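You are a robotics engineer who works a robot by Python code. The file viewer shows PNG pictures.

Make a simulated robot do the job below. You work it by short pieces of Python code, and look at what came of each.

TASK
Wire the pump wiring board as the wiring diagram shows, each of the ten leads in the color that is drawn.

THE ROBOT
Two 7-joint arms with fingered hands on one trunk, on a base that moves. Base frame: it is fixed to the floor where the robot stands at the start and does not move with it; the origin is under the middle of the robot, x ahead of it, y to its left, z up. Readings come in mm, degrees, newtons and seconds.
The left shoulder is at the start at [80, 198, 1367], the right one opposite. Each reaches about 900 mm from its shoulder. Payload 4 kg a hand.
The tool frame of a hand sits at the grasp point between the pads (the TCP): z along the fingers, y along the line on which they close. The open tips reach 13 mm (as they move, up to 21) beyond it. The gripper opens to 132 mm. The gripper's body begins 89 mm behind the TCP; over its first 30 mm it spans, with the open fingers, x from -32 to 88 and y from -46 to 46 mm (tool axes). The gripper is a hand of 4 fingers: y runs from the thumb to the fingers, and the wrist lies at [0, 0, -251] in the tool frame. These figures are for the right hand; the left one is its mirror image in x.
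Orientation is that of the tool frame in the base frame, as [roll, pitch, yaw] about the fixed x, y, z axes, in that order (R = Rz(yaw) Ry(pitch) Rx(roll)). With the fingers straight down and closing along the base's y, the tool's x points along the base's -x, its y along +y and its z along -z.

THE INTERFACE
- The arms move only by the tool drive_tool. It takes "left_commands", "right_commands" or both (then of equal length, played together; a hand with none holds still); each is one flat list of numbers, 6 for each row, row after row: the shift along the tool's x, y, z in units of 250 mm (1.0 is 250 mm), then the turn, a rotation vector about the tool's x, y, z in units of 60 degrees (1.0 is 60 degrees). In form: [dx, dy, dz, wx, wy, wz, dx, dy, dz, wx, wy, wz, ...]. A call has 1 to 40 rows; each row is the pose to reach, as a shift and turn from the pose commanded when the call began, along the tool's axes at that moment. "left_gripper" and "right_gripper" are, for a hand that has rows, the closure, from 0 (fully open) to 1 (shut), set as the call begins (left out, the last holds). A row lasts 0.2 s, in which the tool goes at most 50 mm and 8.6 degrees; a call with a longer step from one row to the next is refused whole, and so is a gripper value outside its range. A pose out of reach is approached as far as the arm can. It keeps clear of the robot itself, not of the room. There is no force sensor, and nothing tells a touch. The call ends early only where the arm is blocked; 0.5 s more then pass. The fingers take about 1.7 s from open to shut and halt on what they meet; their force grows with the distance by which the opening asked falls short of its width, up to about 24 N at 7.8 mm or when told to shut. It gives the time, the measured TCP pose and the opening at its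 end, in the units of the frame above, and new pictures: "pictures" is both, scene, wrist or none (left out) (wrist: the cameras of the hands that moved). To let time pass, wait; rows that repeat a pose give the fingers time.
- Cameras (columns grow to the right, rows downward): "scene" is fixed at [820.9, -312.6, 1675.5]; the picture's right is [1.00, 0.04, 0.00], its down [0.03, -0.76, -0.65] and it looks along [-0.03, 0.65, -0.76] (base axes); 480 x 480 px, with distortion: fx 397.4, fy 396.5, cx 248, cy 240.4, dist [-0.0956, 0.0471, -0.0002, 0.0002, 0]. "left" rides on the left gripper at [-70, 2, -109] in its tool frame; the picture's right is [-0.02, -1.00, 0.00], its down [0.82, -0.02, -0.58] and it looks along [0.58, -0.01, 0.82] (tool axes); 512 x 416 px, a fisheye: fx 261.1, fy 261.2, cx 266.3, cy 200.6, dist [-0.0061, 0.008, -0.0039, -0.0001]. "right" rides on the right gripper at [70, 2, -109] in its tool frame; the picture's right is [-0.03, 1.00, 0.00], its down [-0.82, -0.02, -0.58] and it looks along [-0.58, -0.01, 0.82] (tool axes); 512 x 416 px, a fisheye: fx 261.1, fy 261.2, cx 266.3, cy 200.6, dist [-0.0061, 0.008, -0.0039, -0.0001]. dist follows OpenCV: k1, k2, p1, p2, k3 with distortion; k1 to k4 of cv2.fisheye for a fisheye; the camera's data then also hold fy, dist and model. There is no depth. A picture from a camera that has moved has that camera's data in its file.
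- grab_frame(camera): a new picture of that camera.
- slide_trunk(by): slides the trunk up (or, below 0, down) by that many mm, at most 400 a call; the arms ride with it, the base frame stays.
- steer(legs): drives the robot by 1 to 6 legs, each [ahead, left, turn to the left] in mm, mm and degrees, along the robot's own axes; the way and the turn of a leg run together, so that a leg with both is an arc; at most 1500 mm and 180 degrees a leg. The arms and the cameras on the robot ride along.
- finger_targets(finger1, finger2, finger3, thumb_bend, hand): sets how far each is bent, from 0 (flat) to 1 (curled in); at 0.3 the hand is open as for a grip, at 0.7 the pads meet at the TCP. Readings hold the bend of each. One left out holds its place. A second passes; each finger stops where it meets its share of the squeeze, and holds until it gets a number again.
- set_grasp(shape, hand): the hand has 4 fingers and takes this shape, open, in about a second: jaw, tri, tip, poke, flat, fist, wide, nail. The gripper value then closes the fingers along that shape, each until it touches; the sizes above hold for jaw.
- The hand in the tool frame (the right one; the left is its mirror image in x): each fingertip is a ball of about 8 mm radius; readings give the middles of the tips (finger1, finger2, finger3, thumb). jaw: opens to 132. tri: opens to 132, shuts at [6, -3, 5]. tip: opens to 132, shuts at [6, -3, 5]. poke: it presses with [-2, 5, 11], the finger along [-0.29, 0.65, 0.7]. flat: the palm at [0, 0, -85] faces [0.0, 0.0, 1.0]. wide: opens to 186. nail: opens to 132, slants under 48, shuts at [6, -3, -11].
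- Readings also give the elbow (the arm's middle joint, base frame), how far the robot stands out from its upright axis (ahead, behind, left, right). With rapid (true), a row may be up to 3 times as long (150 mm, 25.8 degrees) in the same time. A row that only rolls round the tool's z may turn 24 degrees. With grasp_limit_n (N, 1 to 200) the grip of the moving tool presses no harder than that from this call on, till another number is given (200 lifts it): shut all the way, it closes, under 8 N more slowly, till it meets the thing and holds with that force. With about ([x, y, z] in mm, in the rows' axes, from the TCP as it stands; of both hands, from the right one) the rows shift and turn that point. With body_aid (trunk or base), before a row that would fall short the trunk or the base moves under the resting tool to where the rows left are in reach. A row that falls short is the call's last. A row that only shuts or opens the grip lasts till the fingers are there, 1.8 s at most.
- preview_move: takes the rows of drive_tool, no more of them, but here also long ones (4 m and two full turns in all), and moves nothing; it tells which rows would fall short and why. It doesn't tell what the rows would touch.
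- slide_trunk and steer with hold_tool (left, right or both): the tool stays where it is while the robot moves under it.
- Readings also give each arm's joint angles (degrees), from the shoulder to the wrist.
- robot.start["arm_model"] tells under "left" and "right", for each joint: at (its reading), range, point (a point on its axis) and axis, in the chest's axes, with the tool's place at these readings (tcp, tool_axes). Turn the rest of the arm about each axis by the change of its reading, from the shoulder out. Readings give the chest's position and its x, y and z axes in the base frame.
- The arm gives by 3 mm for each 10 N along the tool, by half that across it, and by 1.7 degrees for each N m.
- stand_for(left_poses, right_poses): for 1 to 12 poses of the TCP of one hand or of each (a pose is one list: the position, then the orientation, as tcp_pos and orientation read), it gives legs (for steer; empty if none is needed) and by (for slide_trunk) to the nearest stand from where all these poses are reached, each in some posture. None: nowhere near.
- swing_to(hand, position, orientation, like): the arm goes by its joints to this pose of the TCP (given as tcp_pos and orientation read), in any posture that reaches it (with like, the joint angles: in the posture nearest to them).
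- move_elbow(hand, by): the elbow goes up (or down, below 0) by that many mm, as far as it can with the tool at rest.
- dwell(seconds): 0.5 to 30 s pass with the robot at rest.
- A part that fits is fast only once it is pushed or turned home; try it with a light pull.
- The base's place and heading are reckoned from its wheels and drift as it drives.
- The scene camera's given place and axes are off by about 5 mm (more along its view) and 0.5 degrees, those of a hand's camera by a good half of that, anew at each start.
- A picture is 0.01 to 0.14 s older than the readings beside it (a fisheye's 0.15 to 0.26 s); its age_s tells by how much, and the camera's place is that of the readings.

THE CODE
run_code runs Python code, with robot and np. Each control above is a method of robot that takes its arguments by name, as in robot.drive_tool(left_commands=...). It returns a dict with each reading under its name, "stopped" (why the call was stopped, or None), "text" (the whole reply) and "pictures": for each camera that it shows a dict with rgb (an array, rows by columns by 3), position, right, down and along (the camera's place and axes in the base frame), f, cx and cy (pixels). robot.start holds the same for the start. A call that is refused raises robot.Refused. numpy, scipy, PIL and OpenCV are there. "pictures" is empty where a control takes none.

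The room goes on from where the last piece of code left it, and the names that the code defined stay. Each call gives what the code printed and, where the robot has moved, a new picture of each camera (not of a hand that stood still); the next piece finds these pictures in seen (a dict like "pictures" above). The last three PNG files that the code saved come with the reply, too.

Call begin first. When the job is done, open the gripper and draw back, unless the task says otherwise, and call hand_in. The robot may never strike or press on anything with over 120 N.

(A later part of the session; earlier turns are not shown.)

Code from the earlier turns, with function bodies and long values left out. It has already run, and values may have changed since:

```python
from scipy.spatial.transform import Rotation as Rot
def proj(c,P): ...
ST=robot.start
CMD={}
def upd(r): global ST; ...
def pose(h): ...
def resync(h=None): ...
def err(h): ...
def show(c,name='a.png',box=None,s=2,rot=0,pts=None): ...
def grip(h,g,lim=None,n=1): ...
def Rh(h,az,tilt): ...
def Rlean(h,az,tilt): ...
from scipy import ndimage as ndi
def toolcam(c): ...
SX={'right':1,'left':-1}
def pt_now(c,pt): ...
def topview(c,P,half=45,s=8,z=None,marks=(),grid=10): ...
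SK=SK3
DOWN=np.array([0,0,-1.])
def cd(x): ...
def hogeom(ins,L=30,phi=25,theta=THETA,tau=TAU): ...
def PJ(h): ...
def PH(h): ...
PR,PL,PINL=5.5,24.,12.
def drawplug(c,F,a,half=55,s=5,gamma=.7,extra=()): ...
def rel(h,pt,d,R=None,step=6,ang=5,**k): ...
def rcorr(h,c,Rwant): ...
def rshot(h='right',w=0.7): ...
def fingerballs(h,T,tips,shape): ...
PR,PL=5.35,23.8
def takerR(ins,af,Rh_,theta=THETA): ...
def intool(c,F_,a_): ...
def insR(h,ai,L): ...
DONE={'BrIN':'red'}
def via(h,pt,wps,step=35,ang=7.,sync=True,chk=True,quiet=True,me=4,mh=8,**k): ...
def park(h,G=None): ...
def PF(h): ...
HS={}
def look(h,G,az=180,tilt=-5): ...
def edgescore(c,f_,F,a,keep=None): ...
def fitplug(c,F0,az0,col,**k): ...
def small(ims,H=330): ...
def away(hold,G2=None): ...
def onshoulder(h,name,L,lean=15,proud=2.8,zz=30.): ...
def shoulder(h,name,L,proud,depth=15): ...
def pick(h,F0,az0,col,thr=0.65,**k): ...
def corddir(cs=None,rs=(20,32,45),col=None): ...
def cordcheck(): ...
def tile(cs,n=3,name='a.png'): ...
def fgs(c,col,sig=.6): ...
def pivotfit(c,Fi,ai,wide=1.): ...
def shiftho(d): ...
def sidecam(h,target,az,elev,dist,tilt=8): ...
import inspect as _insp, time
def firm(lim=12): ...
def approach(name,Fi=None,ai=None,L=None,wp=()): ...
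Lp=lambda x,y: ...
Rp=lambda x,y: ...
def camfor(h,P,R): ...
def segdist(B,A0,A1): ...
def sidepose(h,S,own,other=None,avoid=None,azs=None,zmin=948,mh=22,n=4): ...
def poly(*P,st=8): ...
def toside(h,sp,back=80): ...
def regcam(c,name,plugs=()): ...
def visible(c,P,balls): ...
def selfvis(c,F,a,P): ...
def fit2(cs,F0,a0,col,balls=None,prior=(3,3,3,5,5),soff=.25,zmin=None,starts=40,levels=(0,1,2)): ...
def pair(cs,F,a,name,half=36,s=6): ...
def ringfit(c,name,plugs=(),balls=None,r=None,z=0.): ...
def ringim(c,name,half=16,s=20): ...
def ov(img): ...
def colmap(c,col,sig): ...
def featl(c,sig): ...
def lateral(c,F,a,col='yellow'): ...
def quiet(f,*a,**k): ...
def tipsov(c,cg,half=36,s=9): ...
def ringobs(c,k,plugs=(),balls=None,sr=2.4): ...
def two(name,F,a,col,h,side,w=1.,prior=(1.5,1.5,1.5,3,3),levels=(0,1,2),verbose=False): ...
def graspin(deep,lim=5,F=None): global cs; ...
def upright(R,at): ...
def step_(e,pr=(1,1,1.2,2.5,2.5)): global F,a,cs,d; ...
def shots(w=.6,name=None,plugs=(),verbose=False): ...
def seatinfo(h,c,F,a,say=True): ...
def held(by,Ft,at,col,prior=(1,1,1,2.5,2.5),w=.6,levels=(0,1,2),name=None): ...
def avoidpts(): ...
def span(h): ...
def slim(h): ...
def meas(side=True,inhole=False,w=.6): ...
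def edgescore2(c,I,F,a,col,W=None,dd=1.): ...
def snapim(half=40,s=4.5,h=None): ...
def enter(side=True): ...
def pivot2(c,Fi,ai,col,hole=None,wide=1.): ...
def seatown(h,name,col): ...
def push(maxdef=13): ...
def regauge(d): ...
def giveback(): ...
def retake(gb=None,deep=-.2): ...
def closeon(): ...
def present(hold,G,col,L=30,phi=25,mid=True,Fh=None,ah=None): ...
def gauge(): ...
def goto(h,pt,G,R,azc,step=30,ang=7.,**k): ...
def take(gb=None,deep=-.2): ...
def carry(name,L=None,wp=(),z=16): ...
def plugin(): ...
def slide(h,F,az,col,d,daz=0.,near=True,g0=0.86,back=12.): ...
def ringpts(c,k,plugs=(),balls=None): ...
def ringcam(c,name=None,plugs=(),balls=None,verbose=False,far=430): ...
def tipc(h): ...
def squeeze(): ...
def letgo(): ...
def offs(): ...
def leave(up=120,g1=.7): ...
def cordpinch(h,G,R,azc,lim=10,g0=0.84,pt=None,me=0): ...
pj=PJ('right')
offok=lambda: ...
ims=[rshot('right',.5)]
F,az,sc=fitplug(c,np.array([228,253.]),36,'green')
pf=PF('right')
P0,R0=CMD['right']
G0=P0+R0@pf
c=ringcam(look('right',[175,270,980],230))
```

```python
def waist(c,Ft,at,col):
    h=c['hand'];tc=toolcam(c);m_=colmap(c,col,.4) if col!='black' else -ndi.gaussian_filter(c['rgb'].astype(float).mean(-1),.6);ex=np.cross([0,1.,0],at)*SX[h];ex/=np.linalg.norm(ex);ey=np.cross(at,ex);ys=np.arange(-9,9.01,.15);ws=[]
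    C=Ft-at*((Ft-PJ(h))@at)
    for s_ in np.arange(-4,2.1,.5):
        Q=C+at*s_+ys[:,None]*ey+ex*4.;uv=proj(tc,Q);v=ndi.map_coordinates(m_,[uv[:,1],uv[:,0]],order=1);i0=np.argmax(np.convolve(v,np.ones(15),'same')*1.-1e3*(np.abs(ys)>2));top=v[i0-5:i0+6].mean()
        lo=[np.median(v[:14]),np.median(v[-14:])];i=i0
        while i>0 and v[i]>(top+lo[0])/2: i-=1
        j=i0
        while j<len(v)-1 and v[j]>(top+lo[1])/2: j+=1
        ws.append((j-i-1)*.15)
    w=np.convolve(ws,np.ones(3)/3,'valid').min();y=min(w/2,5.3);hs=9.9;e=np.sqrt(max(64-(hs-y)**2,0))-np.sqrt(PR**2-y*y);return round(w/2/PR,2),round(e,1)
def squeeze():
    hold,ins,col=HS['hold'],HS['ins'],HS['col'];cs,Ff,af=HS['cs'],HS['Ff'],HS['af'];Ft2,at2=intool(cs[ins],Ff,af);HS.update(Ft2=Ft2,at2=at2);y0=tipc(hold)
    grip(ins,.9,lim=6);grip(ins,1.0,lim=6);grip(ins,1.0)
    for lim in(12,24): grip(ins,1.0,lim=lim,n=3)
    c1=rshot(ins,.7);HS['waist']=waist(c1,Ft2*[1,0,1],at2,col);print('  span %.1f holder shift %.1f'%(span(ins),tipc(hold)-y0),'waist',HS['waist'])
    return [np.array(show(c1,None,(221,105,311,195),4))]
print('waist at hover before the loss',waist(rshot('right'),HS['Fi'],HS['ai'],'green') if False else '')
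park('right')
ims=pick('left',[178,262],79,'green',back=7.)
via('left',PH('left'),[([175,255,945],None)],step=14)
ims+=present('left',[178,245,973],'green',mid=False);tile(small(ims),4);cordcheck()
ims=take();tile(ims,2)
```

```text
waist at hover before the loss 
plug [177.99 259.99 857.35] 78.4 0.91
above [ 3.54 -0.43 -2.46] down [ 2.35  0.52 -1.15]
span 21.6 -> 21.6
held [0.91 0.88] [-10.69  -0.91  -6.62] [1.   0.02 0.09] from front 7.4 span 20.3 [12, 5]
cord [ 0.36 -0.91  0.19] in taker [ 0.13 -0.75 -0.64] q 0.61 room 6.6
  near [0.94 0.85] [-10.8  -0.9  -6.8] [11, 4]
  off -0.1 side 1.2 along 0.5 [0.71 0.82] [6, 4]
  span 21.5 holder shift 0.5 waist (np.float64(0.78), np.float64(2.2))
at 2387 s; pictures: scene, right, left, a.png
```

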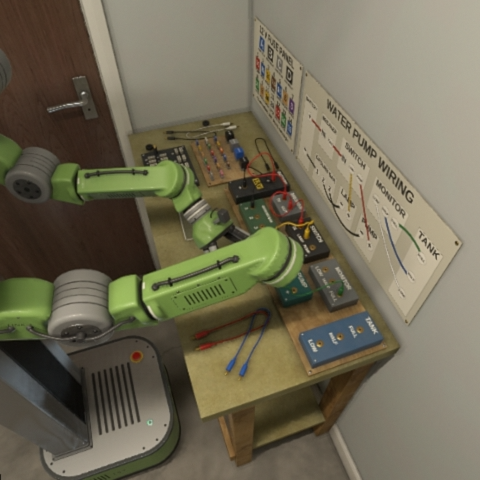

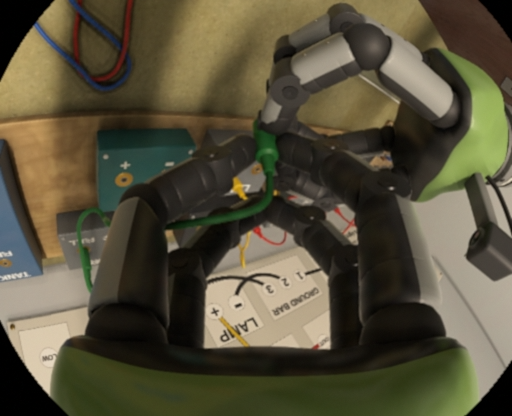

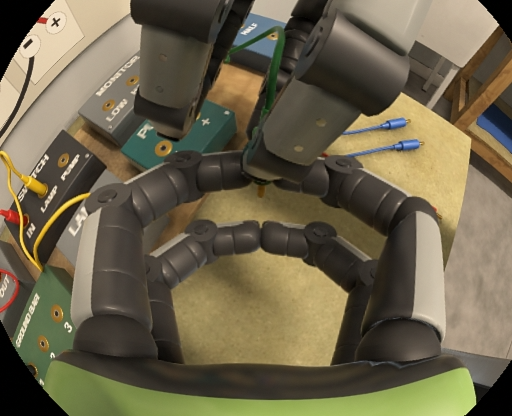

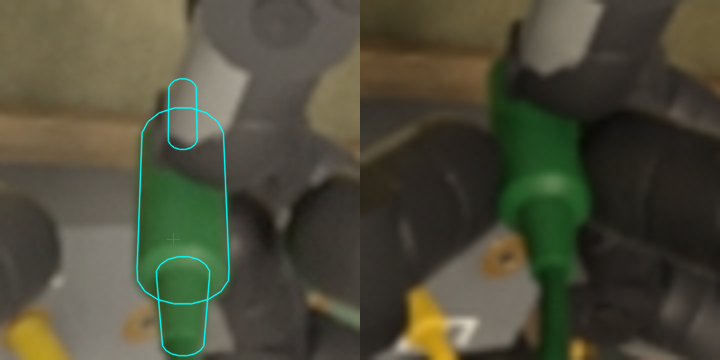

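```python
ims=letgo();w=waist(rshot('right',.5),HS['Fi'],HS['ai'],'green');print('waist',w);tile(ims,2)
if offok() and w[0]<.86:
    away('left',np.array([150,480,1030.]));slim('left')
    ims.append(carry('TFULL',L=-15,wp=[[200,150,990],[310,60,990]]));print(waist(HS['c'],HS['Fi'],HS['ai'],'green'));tile(small(ims),5)
```

```text
span 20.5 offset 1.3 from front 18.0 axis [ 0.38 -0.06  0.92]
[0.81 0.76] [11, 3] 20.5
waist (np.float64(0.79), np.float64(2.3))
 tip [-2.  -0.3 14.8]  tilt [-2.   2.1] err [-2.1 -1.3 -0.2] fit 0.69 n [2] span 21.1 offset 1.4 from front 18.4 axis [ 0.42 -0.04  0.91]
(np.float64(0.83), np.float64(2.8))
at 2408 s; pictures: scene, right, left, a.png
```

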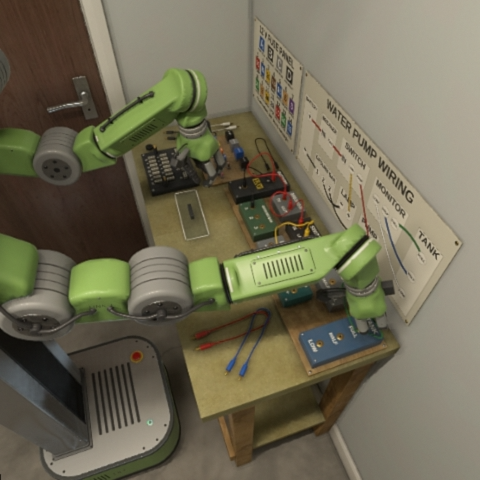

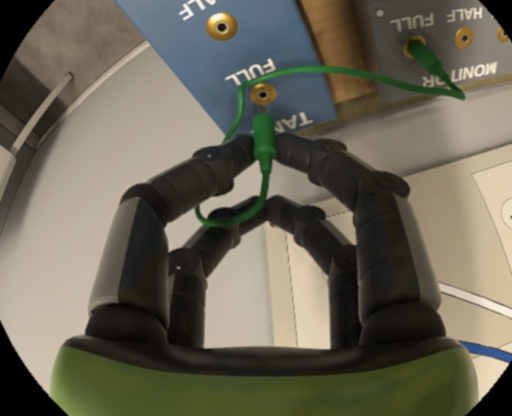

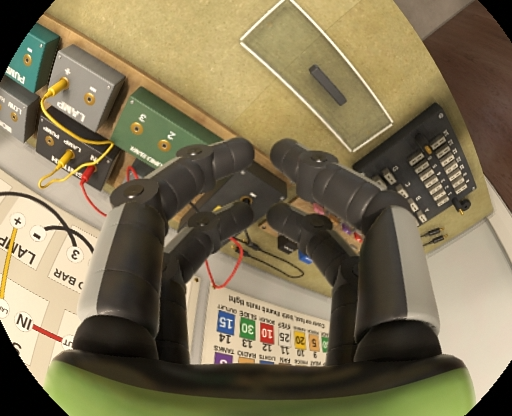

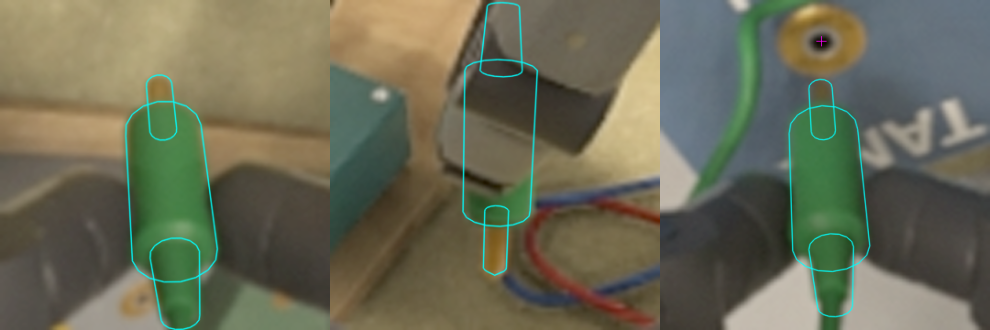

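```python
c=rshot('right');P,R=c['T'];_=ringcam(c,'TFULL',[(P+R@HS['Fi'],R@HS['ai'])],fingerballs('right',c['T'],c['tips']['right'],'jaw'),True)
def backtoho(G):
    "bring the inserter back to the hand-over place and the holder, open, 45 mm before it"
    hold,ins=HS['hold'],HS['ins'];a,w,p,Rt,Ro=hogeom(ins,HS['L'],25);G=np.array(G,float);P0,R0=pose(ins);G0=P0+R0@PJ(ins)
    Fi,ai=HS['Fi'],HS['ai'];z=np.array([0,0,1.]);wt=z-ai*(z@ai);wt/=np.linalg.norm(wt);Ri=np.array([a,w,np.cross(a,w)]).T@np.array([ai,wt,np.cross(ai,wt)])
    via(ins,PJ(ins),[(np.r_[G0[:2],1010],None),(G-a*11,Ri)],step=15,ang=5,me=0)
    upd(robot.set_grasp(shape='nail',hand=hold));grip(hold,.8,lim=200);azc=SX[hold]*60;Gh=G-Ro[:,2]*45+a*12
    goto(hold,PH(hold),Gh+[0,SX[ins]*60,10],Rh(hold,azc,10),azc);via(hold,PH(hold),[(Gh,Ro)],step=14,mh=2)
backtoho([178,245,973]);giveback();pt=PJ('right');ims=retake(deep=-.6);ims+=squeeze();tile(small(ims),4)
```

```text
right [ 0.49 -0.24 -0.47  0.21  0.06 -0.05] {'MHALF': [0.7, -0.2], 'MFULL': [0.6, -0.3], 'TFULL': [-0.1, -0.0], 'THALF': [0.2, 0.2]}
span 19.9 offset 3.1 from front 18.2 axis [ 0.4  -0.03  0.92]
  e [ 16.5 -31.9 -14.6]
span 19.9 offset 3.2 from front 18.4 axis [ 0.39 -0.02  0.92]
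  e [ 0.7  0.1 -0.5]
holder span 23.9
  off 2.9 side -0.9 along 0.8 [0.   0.83] [7, 5] [-11.8   1.3  -7.3]
  off -0.2 side -0.2 along -0.1 [0.92 0.83] [5, 5] [-11.5   1.7  -7.4]
  span 18.3 holder shift 0.5 waist (np.float64(0.49), np.float64(-1.3))
at 2441 s; pictures: scene, right, left, a.png
```

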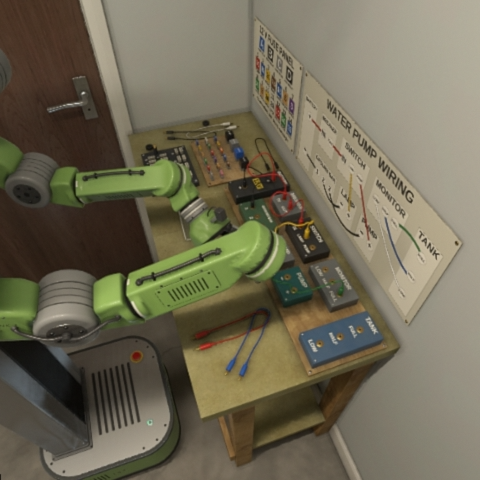

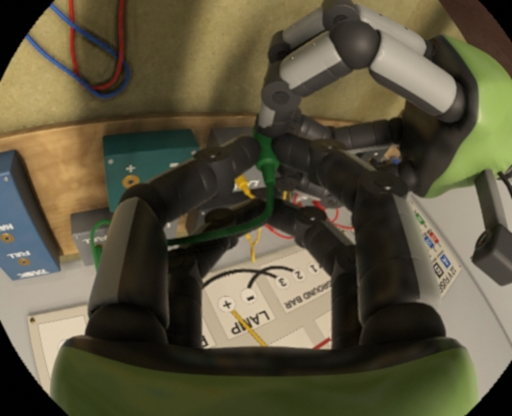

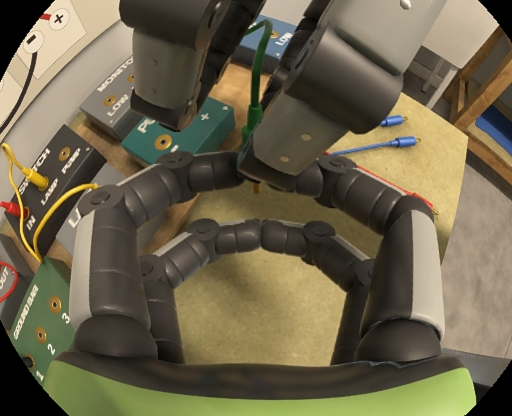

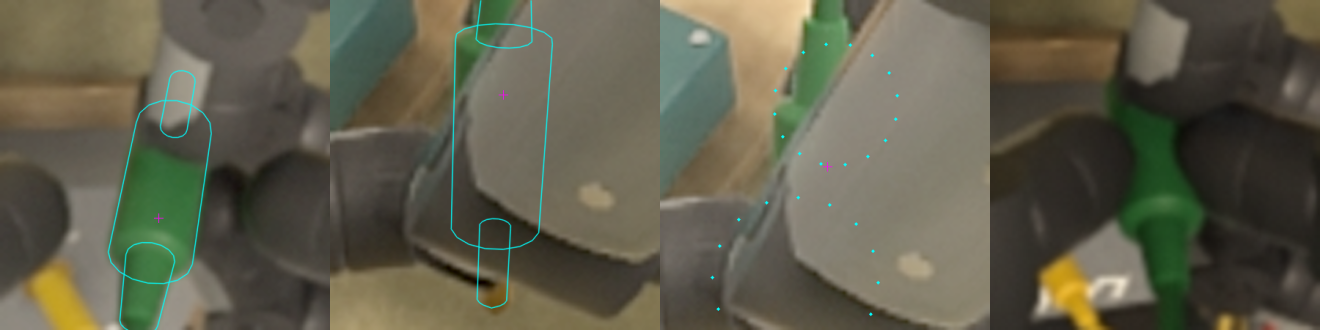

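```python
def retake(gb=None,deep=0.,wide=True):
    hold,ins,col=HS['hold'],HS['ins'],HS['col'];Fh,ah=HS['Fh'],HS['ah'];pt=PJ(ins)+np.array([SX[ins]*deep,0,0])
    for it in range(6):
        cs,Ff,af,sc=held(hold,Fh,ah,col,(1,1,1.2,7,7) if it==0 else (.5,.5,.5,2,2),levels=(0,1,2) if it==0 else (1,2));Fh,ah=intool(cs[hold],Ff,af)
        if it==0: gb=gb or float(np.clip((Fh-PH(hold))@ah+10.3,17.3,19.5));Rt2=takerR(ins,af,cs[hold]['T'][1]);ex=Rt2[:,0]*SX[ins];ex=ex-af*(ex@af);ex/=np.linalg.norm(ex)
        e=Ff-af*gb-pt_now(cs[ins],pt);ang=np.degrees(np.linalg.norm(Rot.from_matrix(Rt2@cs[ins]['T'][1].T).as_rotvec()));print('  off %.1f side %.1f along %.1f turn %.0f'%(e@ex,e@Rt2[:,1],e@af,ang),sc,[k['reg'][1] for k in cs.values()],Fh.round(1),ah.round(2))
        if abs(e@ex)<.5 and np.linalg.norm(e)<1.3 and (it or ang<3) or it==5: break
        rel(ins,pt,e*(.85 if it==0 else .6),rcorr(ins,cs[ins],Rt2) if it==0 and ang>3 else None,step=2,ang=3)
    HS.update(cs=cs,Ff=Ff,af=af,Fh=Fh,ah=ah);return [drawplug(cs[ins],Ff,af,half=45,s=4,extra=[pt_now(cs[ins],pt)])]
def tune(deep,lo=-.6,hi=1.5):
    ims=[]
    for k in range(3):
        e=HS['waist'][1]
        if lo<=e<=hi: break
        deep+=np.clip(.4-e,-2,2)*.75;grip(HS['ins'],.84,lim=200);ims+=retake(deep=deep);ims+=squeeze()
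    return ims
ims=tune(-.6);tile(ims,4)
```

```text
off -2.1 side 0.1 along -1.3 turn 7 [0.91 0.83] [6, 4] [-11.5   2.1  -6.3] [1.   0.03 0.06]
  off 1.0 side 1.3 along 0.7 turn 0 [0.7  0.87] [7, 2] [-11.6   1.9  -6.4] [1.   0.01 0.06]
  off -0.3 side 0.1 along -1.4 turn 0 [0.77 0.84] [6, 2] [-11.7   1.8  -6.4] [1.   0.01 0.06]
  off -0.1 side 1.5 along -0.3 turn 0 [0.78 0.85] [5, 2] [-11.8   2.   -6.4] [1.   0.01 0.06]
  off 0.6 side 0.7 along 1.3 turn 0 [0.66 0.88] [7, 2] [-11.7   1.9  -6.4] [1.   0.   0.06]
  off -0.0 side -0.8 along 0.2 turn 1 [0.76 0.87] [6, 2] [-11.8   1.9  -6.4] [1.   0.   0.06]
  span 21.4 holder shift 0.0 waist (np.float64(0.8), np.float64(2.5))
  off 2.1 side -0.5 along 0.4 turn 1 [0.78 0.85] [6, 2] [-12.3   2.   -6.8] [1.   0.04 0.06]
  off 0.3 side -0.3 along -0.5 turn 1 [0.76 0.86] [6, 2] [-12.4   1.9  -6.9] [1.   0.04 0.06]
  span 21.6 holder shift 0.3 waist (np.float64(0.62), np.float64(0.3))
at 2466 s; pictures: scene, right, a.png
```

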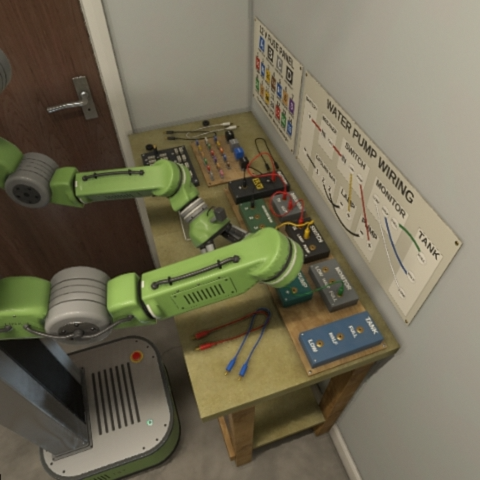

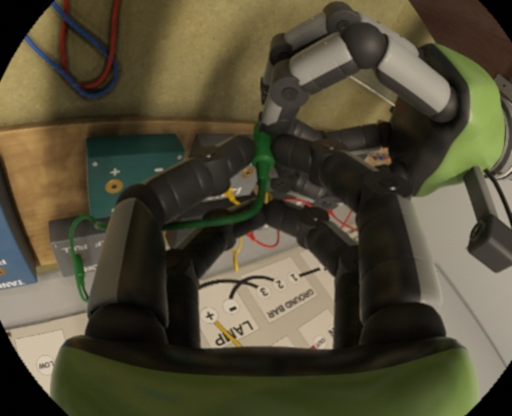

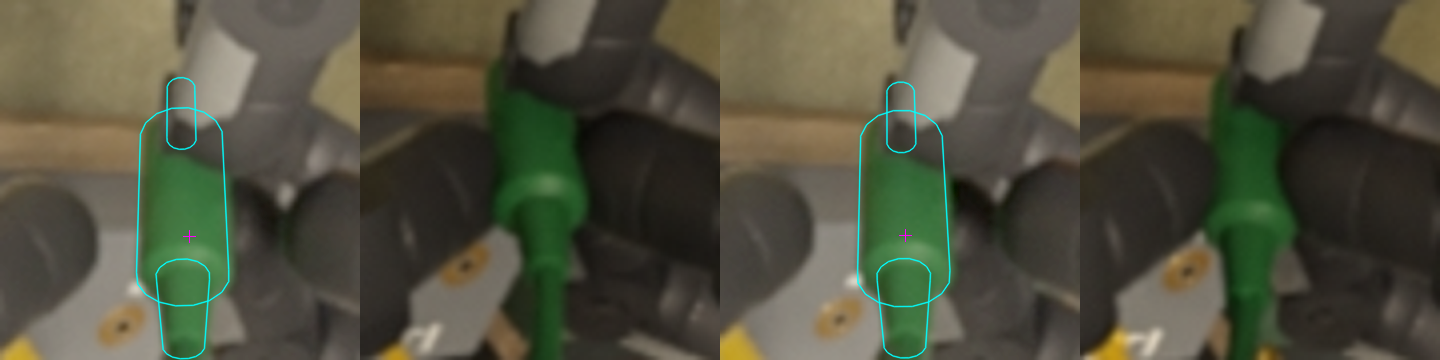

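```python
DEEP={'left':-.1,'right':-.4}
def gripok():
    w=waist(rshot(HS['ins'],.5),HS['Fi'],HS['ai'],HS['col']);print('waist',w,'offset %.1f'%offs());return -1.2<w[1]<2. and abs(offs())<2.2
ims=letgo();tile(ims,2)
if gripok():
    away('left',np.array([150,480,1030.]));slim('left')
    ims.append(carry('TFULL',L=-15,wp=[[200,150,990],[310,60,990]]));print(waist(HS['c'],HS['Fi'],HS['ai'],'green'));tile(small(ims),5)
```

```text
span 21.6 offset -1.2 from front 16.7 axis [0.37 0.03 0.93]
[0.75 0.8 ] [10, 2] 21.6
waist (np.float64(0.59), np.float64(0.0)) offset -1.2
 tip [ 0.5 -1.5 15.6]  tilt [ 1.4 -1.2] err [-0.2 -0.6  0.5] fit 0.69 n [3] span 21.2 offset -1.3 from front 16.6 axis [0.35 0.01 0.94]
(np.float64(0.48), np.float64(-1.5))
at 2486 s; pictures: scene, right, left, a.png
```

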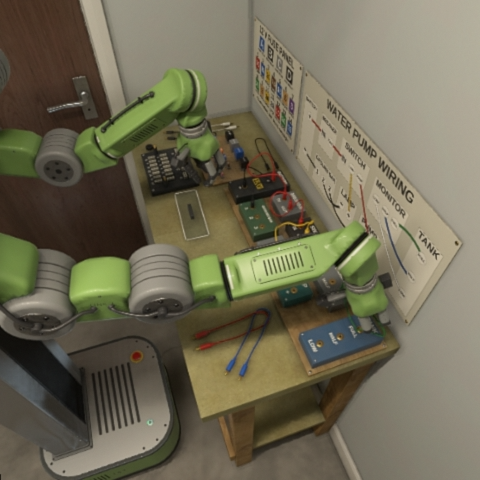

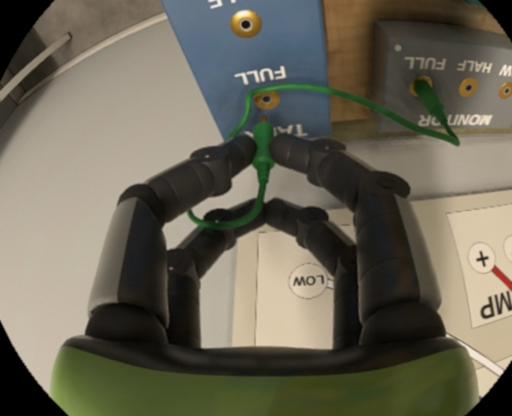

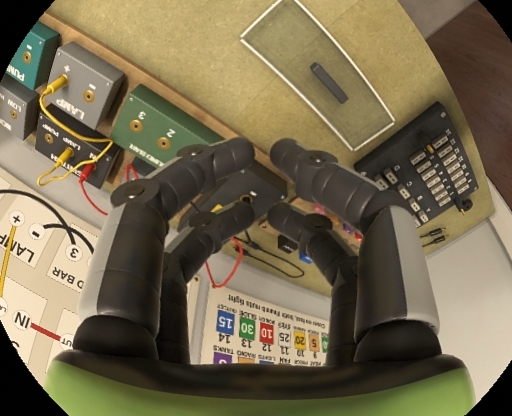

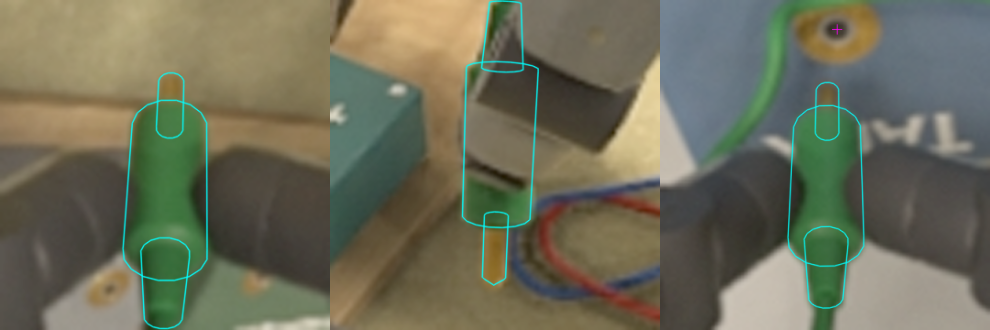

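```python
def push(maxdef=13):
    ins,name,col=HS['ins'],HS['name'],HS['col'];tip=lambda:HS['Fi']+HS['ai']*PINL;d,a=HS['d'],HS['a'];home=0;firm=False
    for it in range(22):
        if not firm and (d[2]<-4.2 or it>=1): grip(ins,1.0,lim=24);firm=True
        rel(ins,tip(),np.r_[a[:2]*9,-2.6 if d[2]>-10.7 else -1.5],step=1.,tol=26);d,a=meas(False,True,.5);e=err(ins)[0][2]
        if span(ins)<15: print('LOST');HS['good']=False;return [snapim()]
        if d[2]<-10.9: home+=1
        if home>=2 or e>maxdef or a[2]>-cd(8) or (HS['Fi']-PJ(ins))@HS['ai']<10.5: break
    im=snapim();DONE[name]=col;rel(ins,tip(),[0,0,np.clip(e-1,0,16)],step=2,tol=26);grip(ins,0.86,lim=200)
    c,p=seatown(ins,name,col);HS['proud']=p;return [im,drawplug(c,SK[name],DOWN,half=40,s=4.5)]
def enter(side=False):
    ins=HS['ins'];tip=lambda:HS['Fi']+HS['ai']*PINL;ims=[];d,a=HS['d'],HS['a']
    rel(ins,tip(),np.array([0,0,4.5])-d,rcorr(ins,HS['c'],upright(HS['c']['T'][1],HS['ai'])),step=3);d,a=meas(side,w=.5)
    for it in range(3):
        e=np.array([0,0,1.5])-d
        if it and np.linalg.norm(e[:2])<1. and abs(e[2])<1.2: break
        rel(ins,tip(),e*(.9 if it==0 else .65),step=1.5);d,a=meas(side,w=.5)
    ims.append(snapim());z0=CMD[ins][0][2]-d[2]+err(ins)[0][2];ok=False
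    for it in range(14):
        r=np.linalg.norm(d[:2]);cz=CMD[ins][0][2]-z0
        if a[2]>-cd(7) or r>4 or span(ins)<16 or cz<-8: break
        if d[2]<-2.4 and r<1.3: ok=True;break
        if d[2]>0.2 and cz>-1.5: e=np.r_[-d[:2]*.5,-min(d[2]+.6,1.8)]
        elif r>(.85 if d[2]>-1.5 else 1.2): e=np.r_[-d[:2]*.55,0]
        else: e=np.r_[-d[:2]*.35,-1.5]
        rel(ins,tip(),e,step=.8,tol=20);d,a=meas(side,w=.5)
    ims.append(snapim());HS['good']=ok;return ims
grip('right',1.0,lim=11);meas(False);print(waist(HS['c'],HS['Fi'],HS['ai'],'green'));plugin()
```

```text
tip [ 0.6 -1.2 15.5]  tilt [ 1.5 -0.6] err [-0.3 -0.5  0.4] fit 0.72 n [3] span 20.7 offset -1.3 from front 16.6 axis [0.34 0.02 0.94]
(np.float64(0.57), np.float64(-0.2))
 tip [ 1.1 -0.5 3.5] tilt [-0. -0.1] err [-0.8 -0.4 0.2] 0.81 20.7 -1.3 16.7
 tip [0.5 0. 1.1] tilt [-0.3 0.3] err [-0.4 -0.4 -1.2] 0.76 20.7 -1.3 16.7
 tip [-0.4 -0.3 -1.5] tilt [-0.2 0.2] err [ 0.1 -0.9 -1.3] 0.77 20.7 -1.3 16.7
 tip [-1.4 0.4 -0.7] tilt [-1.4 0.1] err [ 0.2 -1.8 -1.3] 0.44 11.8 -1.4 16.5

Traceback (most recent call last):
  File "code228", line 28, in <module>
    grip('right',1.0,lim=11);meas(False);print(waist(HS['c'],HS['Fi'],HS['ai'],'green'));plugin()
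                                                                                         ~~~~~~^^
  File "code188", line 10, in plugin
    if not HS['good'] or HS['proud']>1.2: raise Short()
                                          ^^^^^^^^^^^^^
Short
at 2493 s; pictures: scene, right, a.png
```

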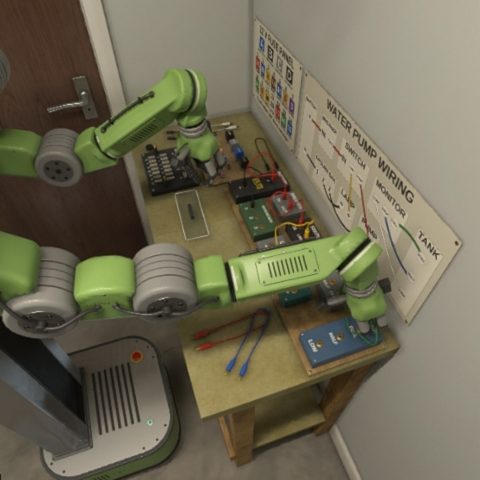

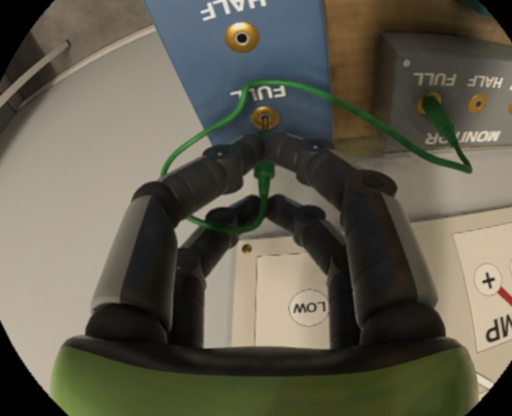

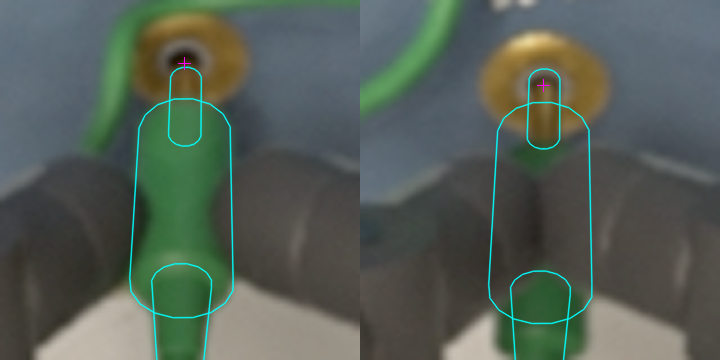

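```python
S=SK['TFULL'];resync();CORDS={'yellow':poly([283,300,925],[290,330,965],[340,385,960],[400,350,960],[380,335,925])}
res=sidepose('left',S,HS['c']['position'],avoid=avoidpts(),n=4)
toside('left',res[0]);cs,B=shots(.6,'TFULL');tile([show(cs['left'],None,np.r_[proj(cs['left'],S)-[70,30],proj(cs['left'],S)+[70,110]],5),show(cs['right'],None,(195,90,335,230),5)],2)
```

```text
q 296 az 100 el 18 D 260 tilt 60 yaw 0 hands 44 [359. 167. 978.] [ -16.   49.    6.   29.   81.  -76. -151.]
q 302 az 100 el 18 D 260 tilt 60 yaw 18 hands 56 [397. 181. 978.] [ -18.   37.   15.   37.   67.  -61. -137.]
q 307 az 100 el 18 D 260 tilt 60 yaw 35 hands 76 [428. 204. 978.] [ -20.   31.   20.   41.   47.  -47. -119.]
q 341 az 120 el 18 D 260 tilt 60 yaw 0 hands 41 [320. 154. 978.] [ -24.   14.   32.   52.   57.  -61. -122.]
at 2502 s; pictures: scene, left, a.png
```

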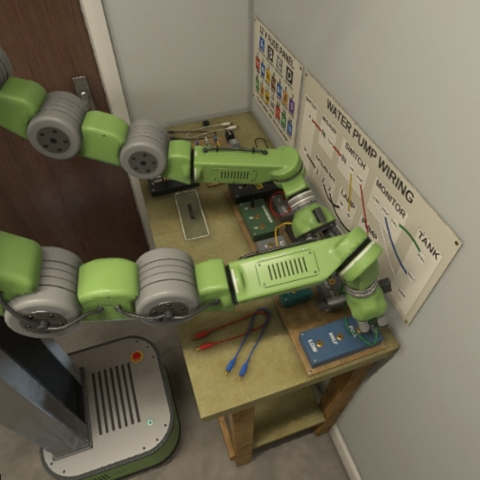

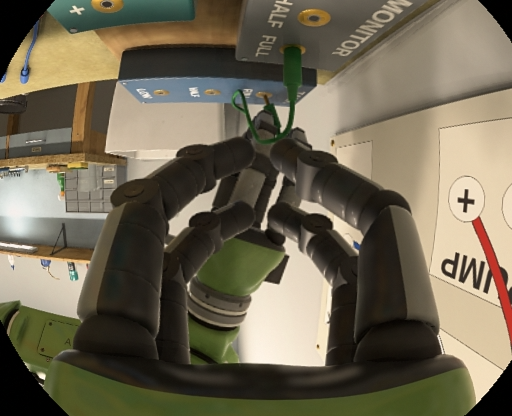

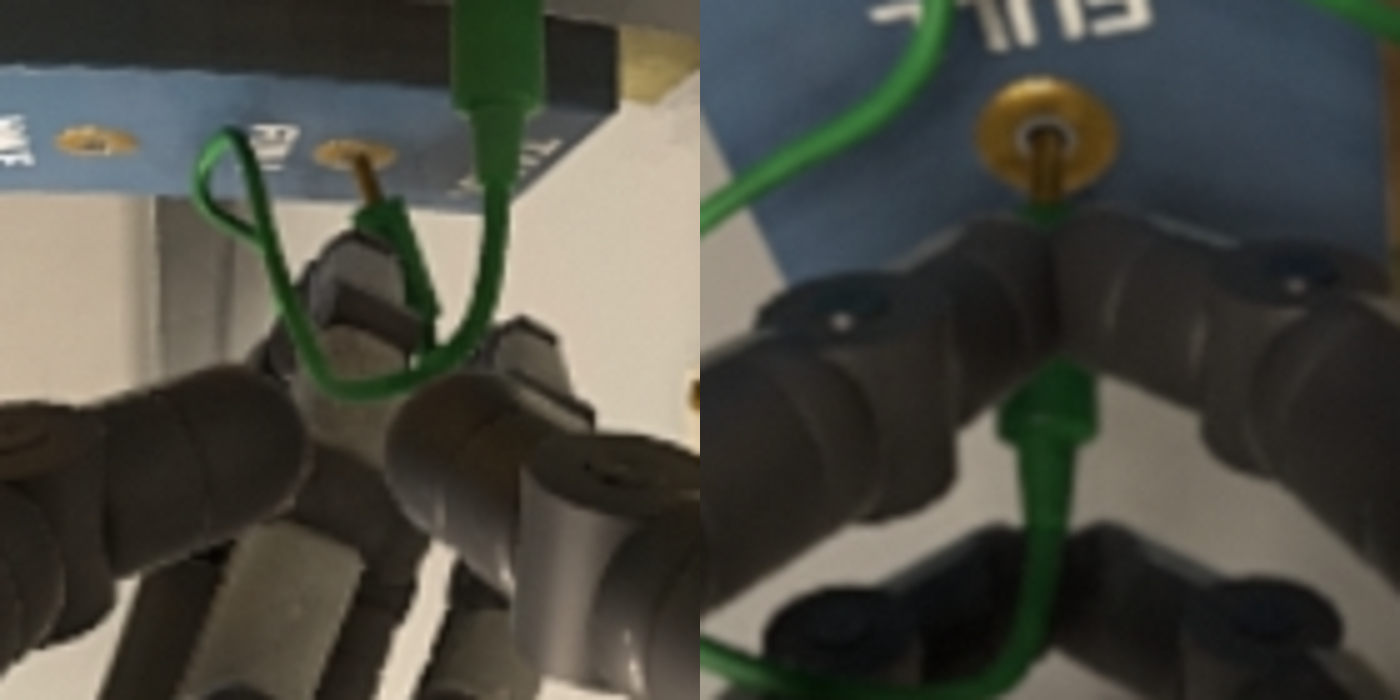

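```python
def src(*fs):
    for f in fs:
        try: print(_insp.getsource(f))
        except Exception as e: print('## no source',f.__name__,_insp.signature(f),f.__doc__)
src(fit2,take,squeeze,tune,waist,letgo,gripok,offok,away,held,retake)
print(DEEP, HS.keys())
```

```text
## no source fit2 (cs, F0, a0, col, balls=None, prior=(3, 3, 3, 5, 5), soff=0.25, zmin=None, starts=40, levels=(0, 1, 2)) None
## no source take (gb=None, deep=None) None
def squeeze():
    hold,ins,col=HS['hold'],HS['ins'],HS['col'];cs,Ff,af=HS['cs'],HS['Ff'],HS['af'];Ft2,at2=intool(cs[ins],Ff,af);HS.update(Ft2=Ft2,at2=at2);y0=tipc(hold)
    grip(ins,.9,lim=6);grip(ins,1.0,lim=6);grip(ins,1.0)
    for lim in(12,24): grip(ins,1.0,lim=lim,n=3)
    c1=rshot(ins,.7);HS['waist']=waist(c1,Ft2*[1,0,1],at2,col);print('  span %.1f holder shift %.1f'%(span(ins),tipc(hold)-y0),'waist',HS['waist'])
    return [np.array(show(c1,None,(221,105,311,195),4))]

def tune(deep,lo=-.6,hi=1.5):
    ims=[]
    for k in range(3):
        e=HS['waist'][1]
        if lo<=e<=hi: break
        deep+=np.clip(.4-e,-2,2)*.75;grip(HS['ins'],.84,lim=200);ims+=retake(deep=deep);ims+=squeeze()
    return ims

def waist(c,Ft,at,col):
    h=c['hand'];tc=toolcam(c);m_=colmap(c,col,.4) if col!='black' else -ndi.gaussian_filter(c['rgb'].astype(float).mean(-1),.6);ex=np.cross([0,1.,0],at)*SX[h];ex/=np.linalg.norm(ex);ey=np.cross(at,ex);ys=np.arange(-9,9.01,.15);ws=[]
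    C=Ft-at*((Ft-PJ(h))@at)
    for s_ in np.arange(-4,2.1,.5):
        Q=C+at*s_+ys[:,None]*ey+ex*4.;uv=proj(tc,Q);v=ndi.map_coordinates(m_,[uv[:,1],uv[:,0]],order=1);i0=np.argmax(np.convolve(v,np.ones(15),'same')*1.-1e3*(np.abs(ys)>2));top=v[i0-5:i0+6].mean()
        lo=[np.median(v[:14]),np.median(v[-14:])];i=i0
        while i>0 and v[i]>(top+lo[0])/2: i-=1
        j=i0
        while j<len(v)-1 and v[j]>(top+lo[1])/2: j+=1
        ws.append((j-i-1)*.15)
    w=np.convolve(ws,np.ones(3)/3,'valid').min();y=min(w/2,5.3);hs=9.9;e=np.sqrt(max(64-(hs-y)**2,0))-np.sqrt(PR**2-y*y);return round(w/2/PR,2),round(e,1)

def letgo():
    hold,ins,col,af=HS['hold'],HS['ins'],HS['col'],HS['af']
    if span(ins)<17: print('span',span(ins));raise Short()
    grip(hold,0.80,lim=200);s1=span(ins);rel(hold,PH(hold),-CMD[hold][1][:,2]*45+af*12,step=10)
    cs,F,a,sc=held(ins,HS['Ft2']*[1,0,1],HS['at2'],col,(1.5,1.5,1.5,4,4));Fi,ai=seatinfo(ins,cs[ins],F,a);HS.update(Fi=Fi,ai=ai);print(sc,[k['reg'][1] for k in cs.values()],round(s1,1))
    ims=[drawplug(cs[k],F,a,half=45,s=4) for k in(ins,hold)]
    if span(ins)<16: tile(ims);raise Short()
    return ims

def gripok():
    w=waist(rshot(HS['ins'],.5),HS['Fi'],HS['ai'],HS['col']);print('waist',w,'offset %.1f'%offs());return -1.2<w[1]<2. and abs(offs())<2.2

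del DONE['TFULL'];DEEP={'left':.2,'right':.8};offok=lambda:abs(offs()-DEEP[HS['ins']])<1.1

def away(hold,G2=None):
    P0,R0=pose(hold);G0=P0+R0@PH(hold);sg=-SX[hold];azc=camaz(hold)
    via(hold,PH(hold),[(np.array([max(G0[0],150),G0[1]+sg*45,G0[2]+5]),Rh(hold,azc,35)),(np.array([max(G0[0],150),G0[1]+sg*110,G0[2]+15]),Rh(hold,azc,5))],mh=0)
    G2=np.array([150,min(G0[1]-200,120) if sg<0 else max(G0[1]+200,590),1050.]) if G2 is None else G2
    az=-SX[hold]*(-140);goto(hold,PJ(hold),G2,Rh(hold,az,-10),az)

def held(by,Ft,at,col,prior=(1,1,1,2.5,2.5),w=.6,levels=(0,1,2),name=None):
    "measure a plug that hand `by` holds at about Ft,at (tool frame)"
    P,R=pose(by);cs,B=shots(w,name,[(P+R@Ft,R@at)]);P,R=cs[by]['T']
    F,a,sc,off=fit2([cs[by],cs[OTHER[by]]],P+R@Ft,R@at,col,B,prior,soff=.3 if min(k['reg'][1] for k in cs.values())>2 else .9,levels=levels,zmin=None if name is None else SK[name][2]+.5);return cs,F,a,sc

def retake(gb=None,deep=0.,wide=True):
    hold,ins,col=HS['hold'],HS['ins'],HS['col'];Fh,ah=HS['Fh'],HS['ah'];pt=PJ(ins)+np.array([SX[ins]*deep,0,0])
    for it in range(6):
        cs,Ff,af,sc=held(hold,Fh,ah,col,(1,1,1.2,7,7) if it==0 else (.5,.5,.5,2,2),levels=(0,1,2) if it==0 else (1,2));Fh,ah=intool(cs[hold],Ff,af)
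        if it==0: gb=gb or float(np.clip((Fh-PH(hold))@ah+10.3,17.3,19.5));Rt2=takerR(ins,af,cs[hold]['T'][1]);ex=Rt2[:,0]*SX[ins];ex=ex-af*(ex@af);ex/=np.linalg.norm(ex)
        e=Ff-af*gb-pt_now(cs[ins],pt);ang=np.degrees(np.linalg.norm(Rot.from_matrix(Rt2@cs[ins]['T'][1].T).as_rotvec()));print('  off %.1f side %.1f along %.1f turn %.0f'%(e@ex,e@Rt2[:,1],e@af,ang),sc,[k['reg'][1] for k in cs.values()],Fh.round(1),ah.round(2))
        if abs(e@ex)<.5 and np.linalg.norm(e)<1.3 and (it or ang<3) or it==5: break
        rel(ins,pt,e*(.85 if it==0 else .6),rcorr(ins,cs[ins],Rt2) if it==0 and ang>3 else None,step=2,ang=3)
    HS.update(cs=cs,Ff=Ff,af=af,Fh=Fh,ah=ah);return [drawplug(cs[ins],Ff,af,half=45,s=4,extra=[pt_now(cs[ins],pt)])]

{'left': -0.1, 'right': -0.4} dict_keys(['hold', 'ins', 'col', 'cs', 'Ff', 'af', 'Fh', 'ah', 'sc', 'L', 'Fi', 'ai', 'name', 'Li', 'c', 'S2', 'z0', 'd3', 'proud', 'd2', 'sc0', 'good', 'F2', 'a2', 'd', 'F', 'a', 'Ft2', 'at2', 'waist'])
at 2502 s; pictures: none, as the robot has not moved
```

```python
cs,B=shots(.3,'TFULL')
S=SK['TFULL']
tile([drawplug(cs['left'],S+[0,0,300],DOWN,half=40,s=4.5) if False else small(cs['left']) if False else cs['left']['rgb'],cs['right']['rgb']],2)
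print(pose('right')[0],pose('left')[0]); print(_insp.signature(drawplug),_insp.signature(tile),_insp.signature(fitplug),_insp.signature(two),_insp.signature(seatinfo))
```

```text
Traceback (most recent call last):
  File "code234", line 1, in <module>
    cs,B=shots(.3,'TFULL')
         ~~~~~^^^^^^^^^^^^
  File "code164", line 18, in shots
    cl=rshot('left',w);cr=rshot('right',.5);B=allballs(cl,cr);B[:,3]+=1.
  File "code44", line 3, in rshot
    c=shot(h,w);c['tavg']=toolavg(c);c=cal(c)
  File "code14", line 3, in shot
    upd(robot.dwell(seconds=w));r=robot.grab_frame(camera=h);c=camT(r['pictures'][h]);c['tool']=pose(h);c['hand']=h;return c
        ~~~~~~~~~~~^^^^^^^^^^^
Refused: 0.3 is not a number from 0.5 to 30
at 2502 s; pictures: none, as the robot has not moved
```

```python
cs,B=shots(.5,'TFULL')
S=SK['TFULL']
tile([cs['left']['rgb'],cs['right']['rgb']],2)
print(pose('right')[0],pose('left')[0]); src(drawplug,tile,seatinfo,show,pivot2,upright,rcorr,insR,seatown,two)
```

```text
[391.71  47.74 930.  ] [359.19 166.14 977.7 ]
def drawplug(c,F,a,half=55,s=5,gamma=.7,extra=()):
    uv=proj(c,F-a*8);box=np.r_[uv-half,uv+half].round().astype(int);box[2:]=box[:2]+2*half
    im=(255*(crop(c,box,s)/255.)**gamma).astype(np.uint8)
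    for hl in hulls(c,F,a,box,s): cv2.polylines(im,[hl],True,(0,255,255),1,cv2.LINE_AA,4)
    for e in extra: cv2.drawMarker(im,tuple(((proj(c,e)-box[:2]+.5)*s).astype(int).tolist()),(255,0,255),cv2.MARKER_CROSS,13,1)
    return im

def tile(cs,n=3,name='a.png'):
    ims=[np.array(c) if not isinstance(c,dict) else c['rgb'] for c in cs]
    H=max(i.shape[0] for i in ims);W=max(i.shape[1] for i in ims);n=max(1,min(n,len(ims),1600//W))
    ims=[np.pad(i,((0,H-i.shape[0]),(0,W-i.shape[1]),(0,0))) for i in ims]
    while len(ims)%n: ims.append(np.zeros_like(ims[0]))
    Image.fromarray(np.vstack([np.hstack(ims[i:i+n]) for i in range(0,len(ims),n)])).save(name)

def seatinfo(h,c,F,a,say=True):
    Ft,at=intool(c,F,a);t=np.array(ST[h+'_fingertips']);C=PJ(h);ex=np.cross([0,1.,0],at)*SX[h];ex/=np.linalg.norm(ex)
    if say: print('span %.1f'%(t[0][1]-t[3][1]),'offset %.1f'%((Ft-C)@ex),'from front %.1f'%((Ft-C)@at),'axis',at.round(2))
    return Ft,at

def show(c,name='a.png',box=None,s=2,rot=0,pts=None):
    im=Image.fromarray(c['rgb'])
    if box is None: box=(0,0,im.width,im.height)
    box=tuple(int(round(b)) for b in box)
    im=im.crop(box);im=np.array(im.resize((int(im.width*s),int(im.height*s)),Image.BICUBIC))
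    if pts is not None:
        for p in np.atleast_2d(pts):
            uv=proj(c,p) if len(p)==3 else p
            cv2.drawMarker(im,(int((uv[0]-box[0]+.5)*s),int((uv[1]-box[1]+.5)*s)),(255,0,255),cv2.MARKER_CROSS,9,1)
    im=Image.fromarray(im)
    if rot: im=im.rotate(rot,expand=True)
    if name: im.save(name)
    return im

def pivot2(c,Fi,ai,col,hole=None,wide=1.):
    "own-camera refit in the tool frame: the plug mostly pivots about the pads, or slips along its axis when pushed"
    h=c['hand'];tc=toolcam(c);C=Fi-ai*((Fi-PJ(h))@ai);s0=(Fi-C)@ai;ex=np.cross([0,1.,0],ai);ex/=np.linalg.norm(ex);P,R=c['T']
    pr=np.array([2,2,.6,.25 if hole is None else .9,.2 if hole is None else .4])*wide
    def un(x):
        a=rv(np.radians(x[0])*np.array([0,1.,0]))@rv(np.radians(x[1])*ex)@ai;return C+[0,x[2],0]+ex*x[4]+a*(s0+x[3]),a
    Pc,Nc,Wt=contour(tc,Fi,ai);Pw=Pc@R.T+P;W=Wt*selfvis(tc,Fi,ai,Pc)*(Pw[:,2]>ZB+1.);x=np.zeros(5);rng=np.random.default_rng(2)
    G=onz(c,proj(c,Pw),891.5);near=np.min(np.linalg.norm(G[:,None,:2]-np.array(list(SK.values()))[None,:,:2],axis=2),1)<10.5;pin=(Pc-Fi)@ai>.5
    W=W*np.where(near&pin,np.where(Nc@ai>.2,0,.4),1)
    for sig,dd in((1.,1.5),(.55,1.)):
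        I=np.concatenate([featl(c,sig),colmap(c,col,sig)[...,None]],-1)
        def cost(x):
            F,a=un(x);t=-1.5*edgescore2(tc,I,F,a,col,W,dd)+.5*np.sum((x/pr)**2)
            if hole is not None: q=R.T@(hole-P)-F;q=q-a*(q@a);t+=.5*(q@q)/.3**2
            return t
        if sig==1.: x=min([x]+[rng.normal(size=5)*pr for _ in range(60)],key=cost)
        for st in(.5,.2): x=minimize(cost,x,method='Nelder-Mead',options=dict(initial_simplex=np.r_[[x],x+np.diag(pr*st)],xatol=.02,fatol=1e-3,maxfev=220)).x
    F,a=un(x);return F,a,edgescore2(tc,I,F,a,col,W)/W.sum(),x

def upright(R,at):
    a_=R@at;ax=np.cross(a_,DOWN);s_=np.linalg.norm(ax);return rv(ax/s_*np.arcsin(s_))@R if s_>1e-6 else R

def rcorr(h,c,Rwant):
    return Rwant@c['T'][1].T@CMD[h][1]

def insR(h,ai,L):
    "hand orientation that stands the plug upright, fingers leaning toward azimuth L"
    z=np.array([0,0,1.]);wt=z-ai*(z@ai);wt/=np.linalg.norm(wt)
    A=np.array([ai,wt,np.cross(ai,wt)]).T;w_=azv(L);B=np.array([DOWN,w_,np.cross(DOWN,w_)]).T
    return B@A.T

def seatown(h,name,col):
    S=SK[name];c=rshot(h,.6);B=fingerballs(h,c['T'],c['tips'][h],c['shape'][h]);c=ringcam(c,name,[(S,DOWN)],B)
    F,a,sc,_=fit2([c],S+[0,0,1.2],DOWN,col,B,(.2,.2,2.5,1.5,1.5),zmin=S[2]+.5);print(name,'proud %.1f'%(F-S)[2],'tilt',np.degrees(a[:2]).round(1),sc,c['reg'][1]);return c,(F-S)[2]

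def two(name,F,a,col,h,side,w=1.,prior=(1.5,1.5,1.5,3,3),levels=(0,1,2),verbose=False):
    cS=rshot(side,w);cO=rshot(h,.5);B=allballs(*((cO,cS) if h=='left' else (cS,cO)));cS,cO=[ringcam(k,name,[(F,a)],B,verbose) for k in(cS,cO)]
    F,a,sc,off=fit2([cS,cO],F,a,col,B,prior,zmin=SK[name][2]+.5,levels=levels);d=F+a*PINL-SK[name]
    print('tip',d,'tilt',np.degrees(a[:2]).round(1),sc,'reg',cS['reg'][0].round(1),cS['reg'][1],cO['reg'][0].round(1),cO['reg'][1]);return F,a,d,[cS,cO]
at 2505 s; pictures: scene, a.png
```

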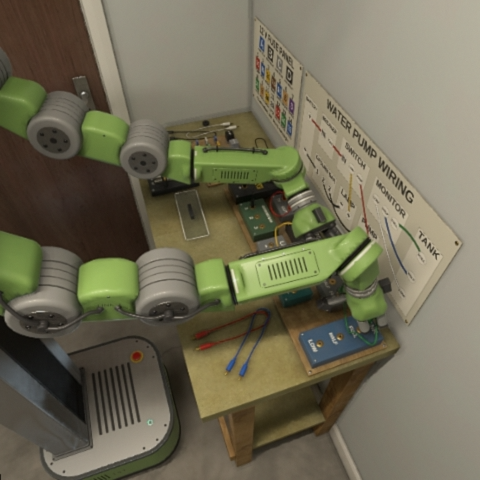

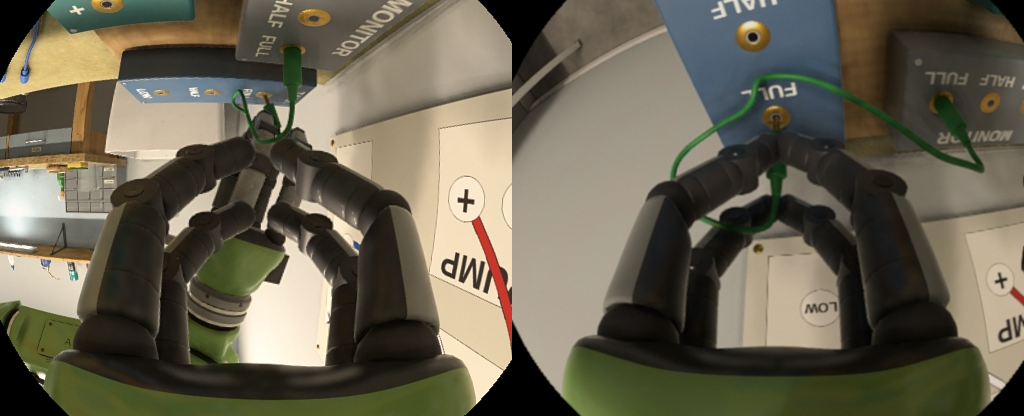

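```python
a0=-np.array([np.sin(np.radians(20)),0,np.cos(np.radians(20))]);F0=S-a0*PINL+[0,0,-1]
F,a,sc,off=fit2([cs['right'],cs['left']],F0,a0,'green',B,(1.5,1.5,1.5,8,8),zmin=S[2]+.5)
print(F+a*PINL-S,np.degrees(a[:2]),sc,PINL,PR,PJ('right'),[k['reg'] for k in cs.values()])
seatinfo('right',cs['right'],F,a)
print(np.array(ST['right_fingertips']))
tile([drawplug(cs[k],F,a,half=40,s=7) for k in('right','left')],2)
```

```text
[ 0.03  0.37 -1.26] [-20.71   4.19] [0.67 0.87] 12.0 5.35 [18.   0.   3.5] [(array([ 0.25, -1.29, -0.01]), 6), (array([ 0.31,  0.74, -0.89]), 4)]
span 9.0 offset -11.8 from front 14.2 axis [0.66 0.02 0.75]
[[ 18.2   5.4   6.9]
 [-18.    5.    7.3]
 [-17.8  -4.6   7.2]
 [ 17.9  -3.6   5.3]]
at 2505 s; pictures: a.png
```

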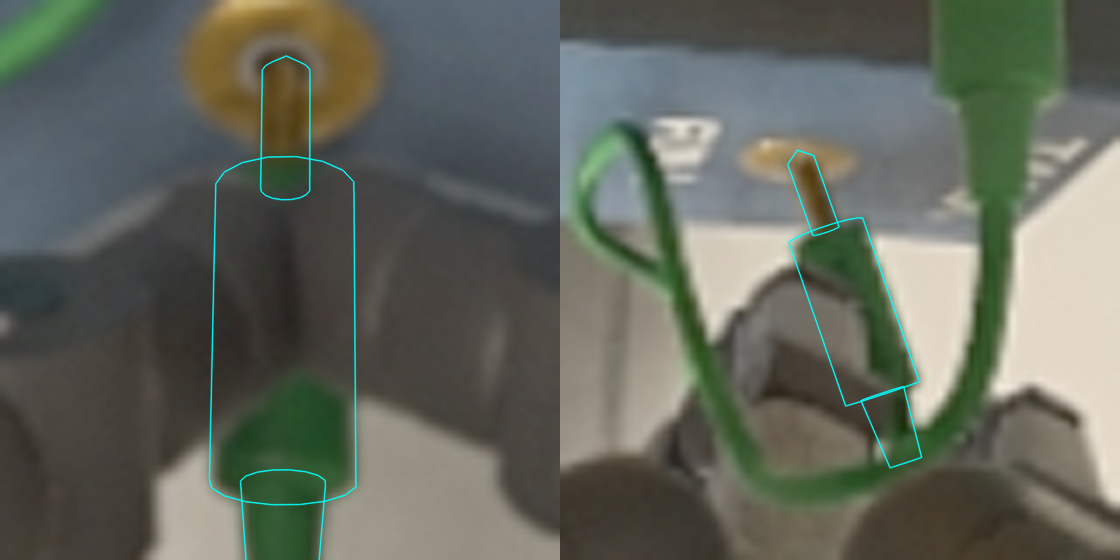

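```python
resync('right')
grip('right',0.9,lim=200);grip('right',0.85,lim=200)
def fitfree(F,a,col,name,pr=(1.5,1.5,1.5,8,8),w=.5):
    cs,B=shots(w,name,[(F,a)])
    F,a,sc,off=fit2([cs['right'],cs['left']],F,a,col,B,pr,zmin=SK[name][2]+.5)
    print('tip',(F+a*PINL-SK[name]).round(1),'tilt',np.degrees(a[:2]).round(1),sc,[k['reg'][1] for k in cs.values()],end=' ');seatinfo(HS['ins'],cs[HS['ins']],F,a)
    return cs,F,a
cs,F,a=fitfree(F,a,'green','TFULL')
tile([drawplug(cs[k],F,a,half=55,s=5) for k in('right','left')],2)
```

```text
tip [-2.4 -4.9 -1. ] tilt [-20.9   2.6] [0.56 0.75] [6, 4] span 35.8 offset -11.3 from front 15.4 axis [ 0.66 -0.    0.75]
at 2510 s; pictures: scene, right, a.png
```

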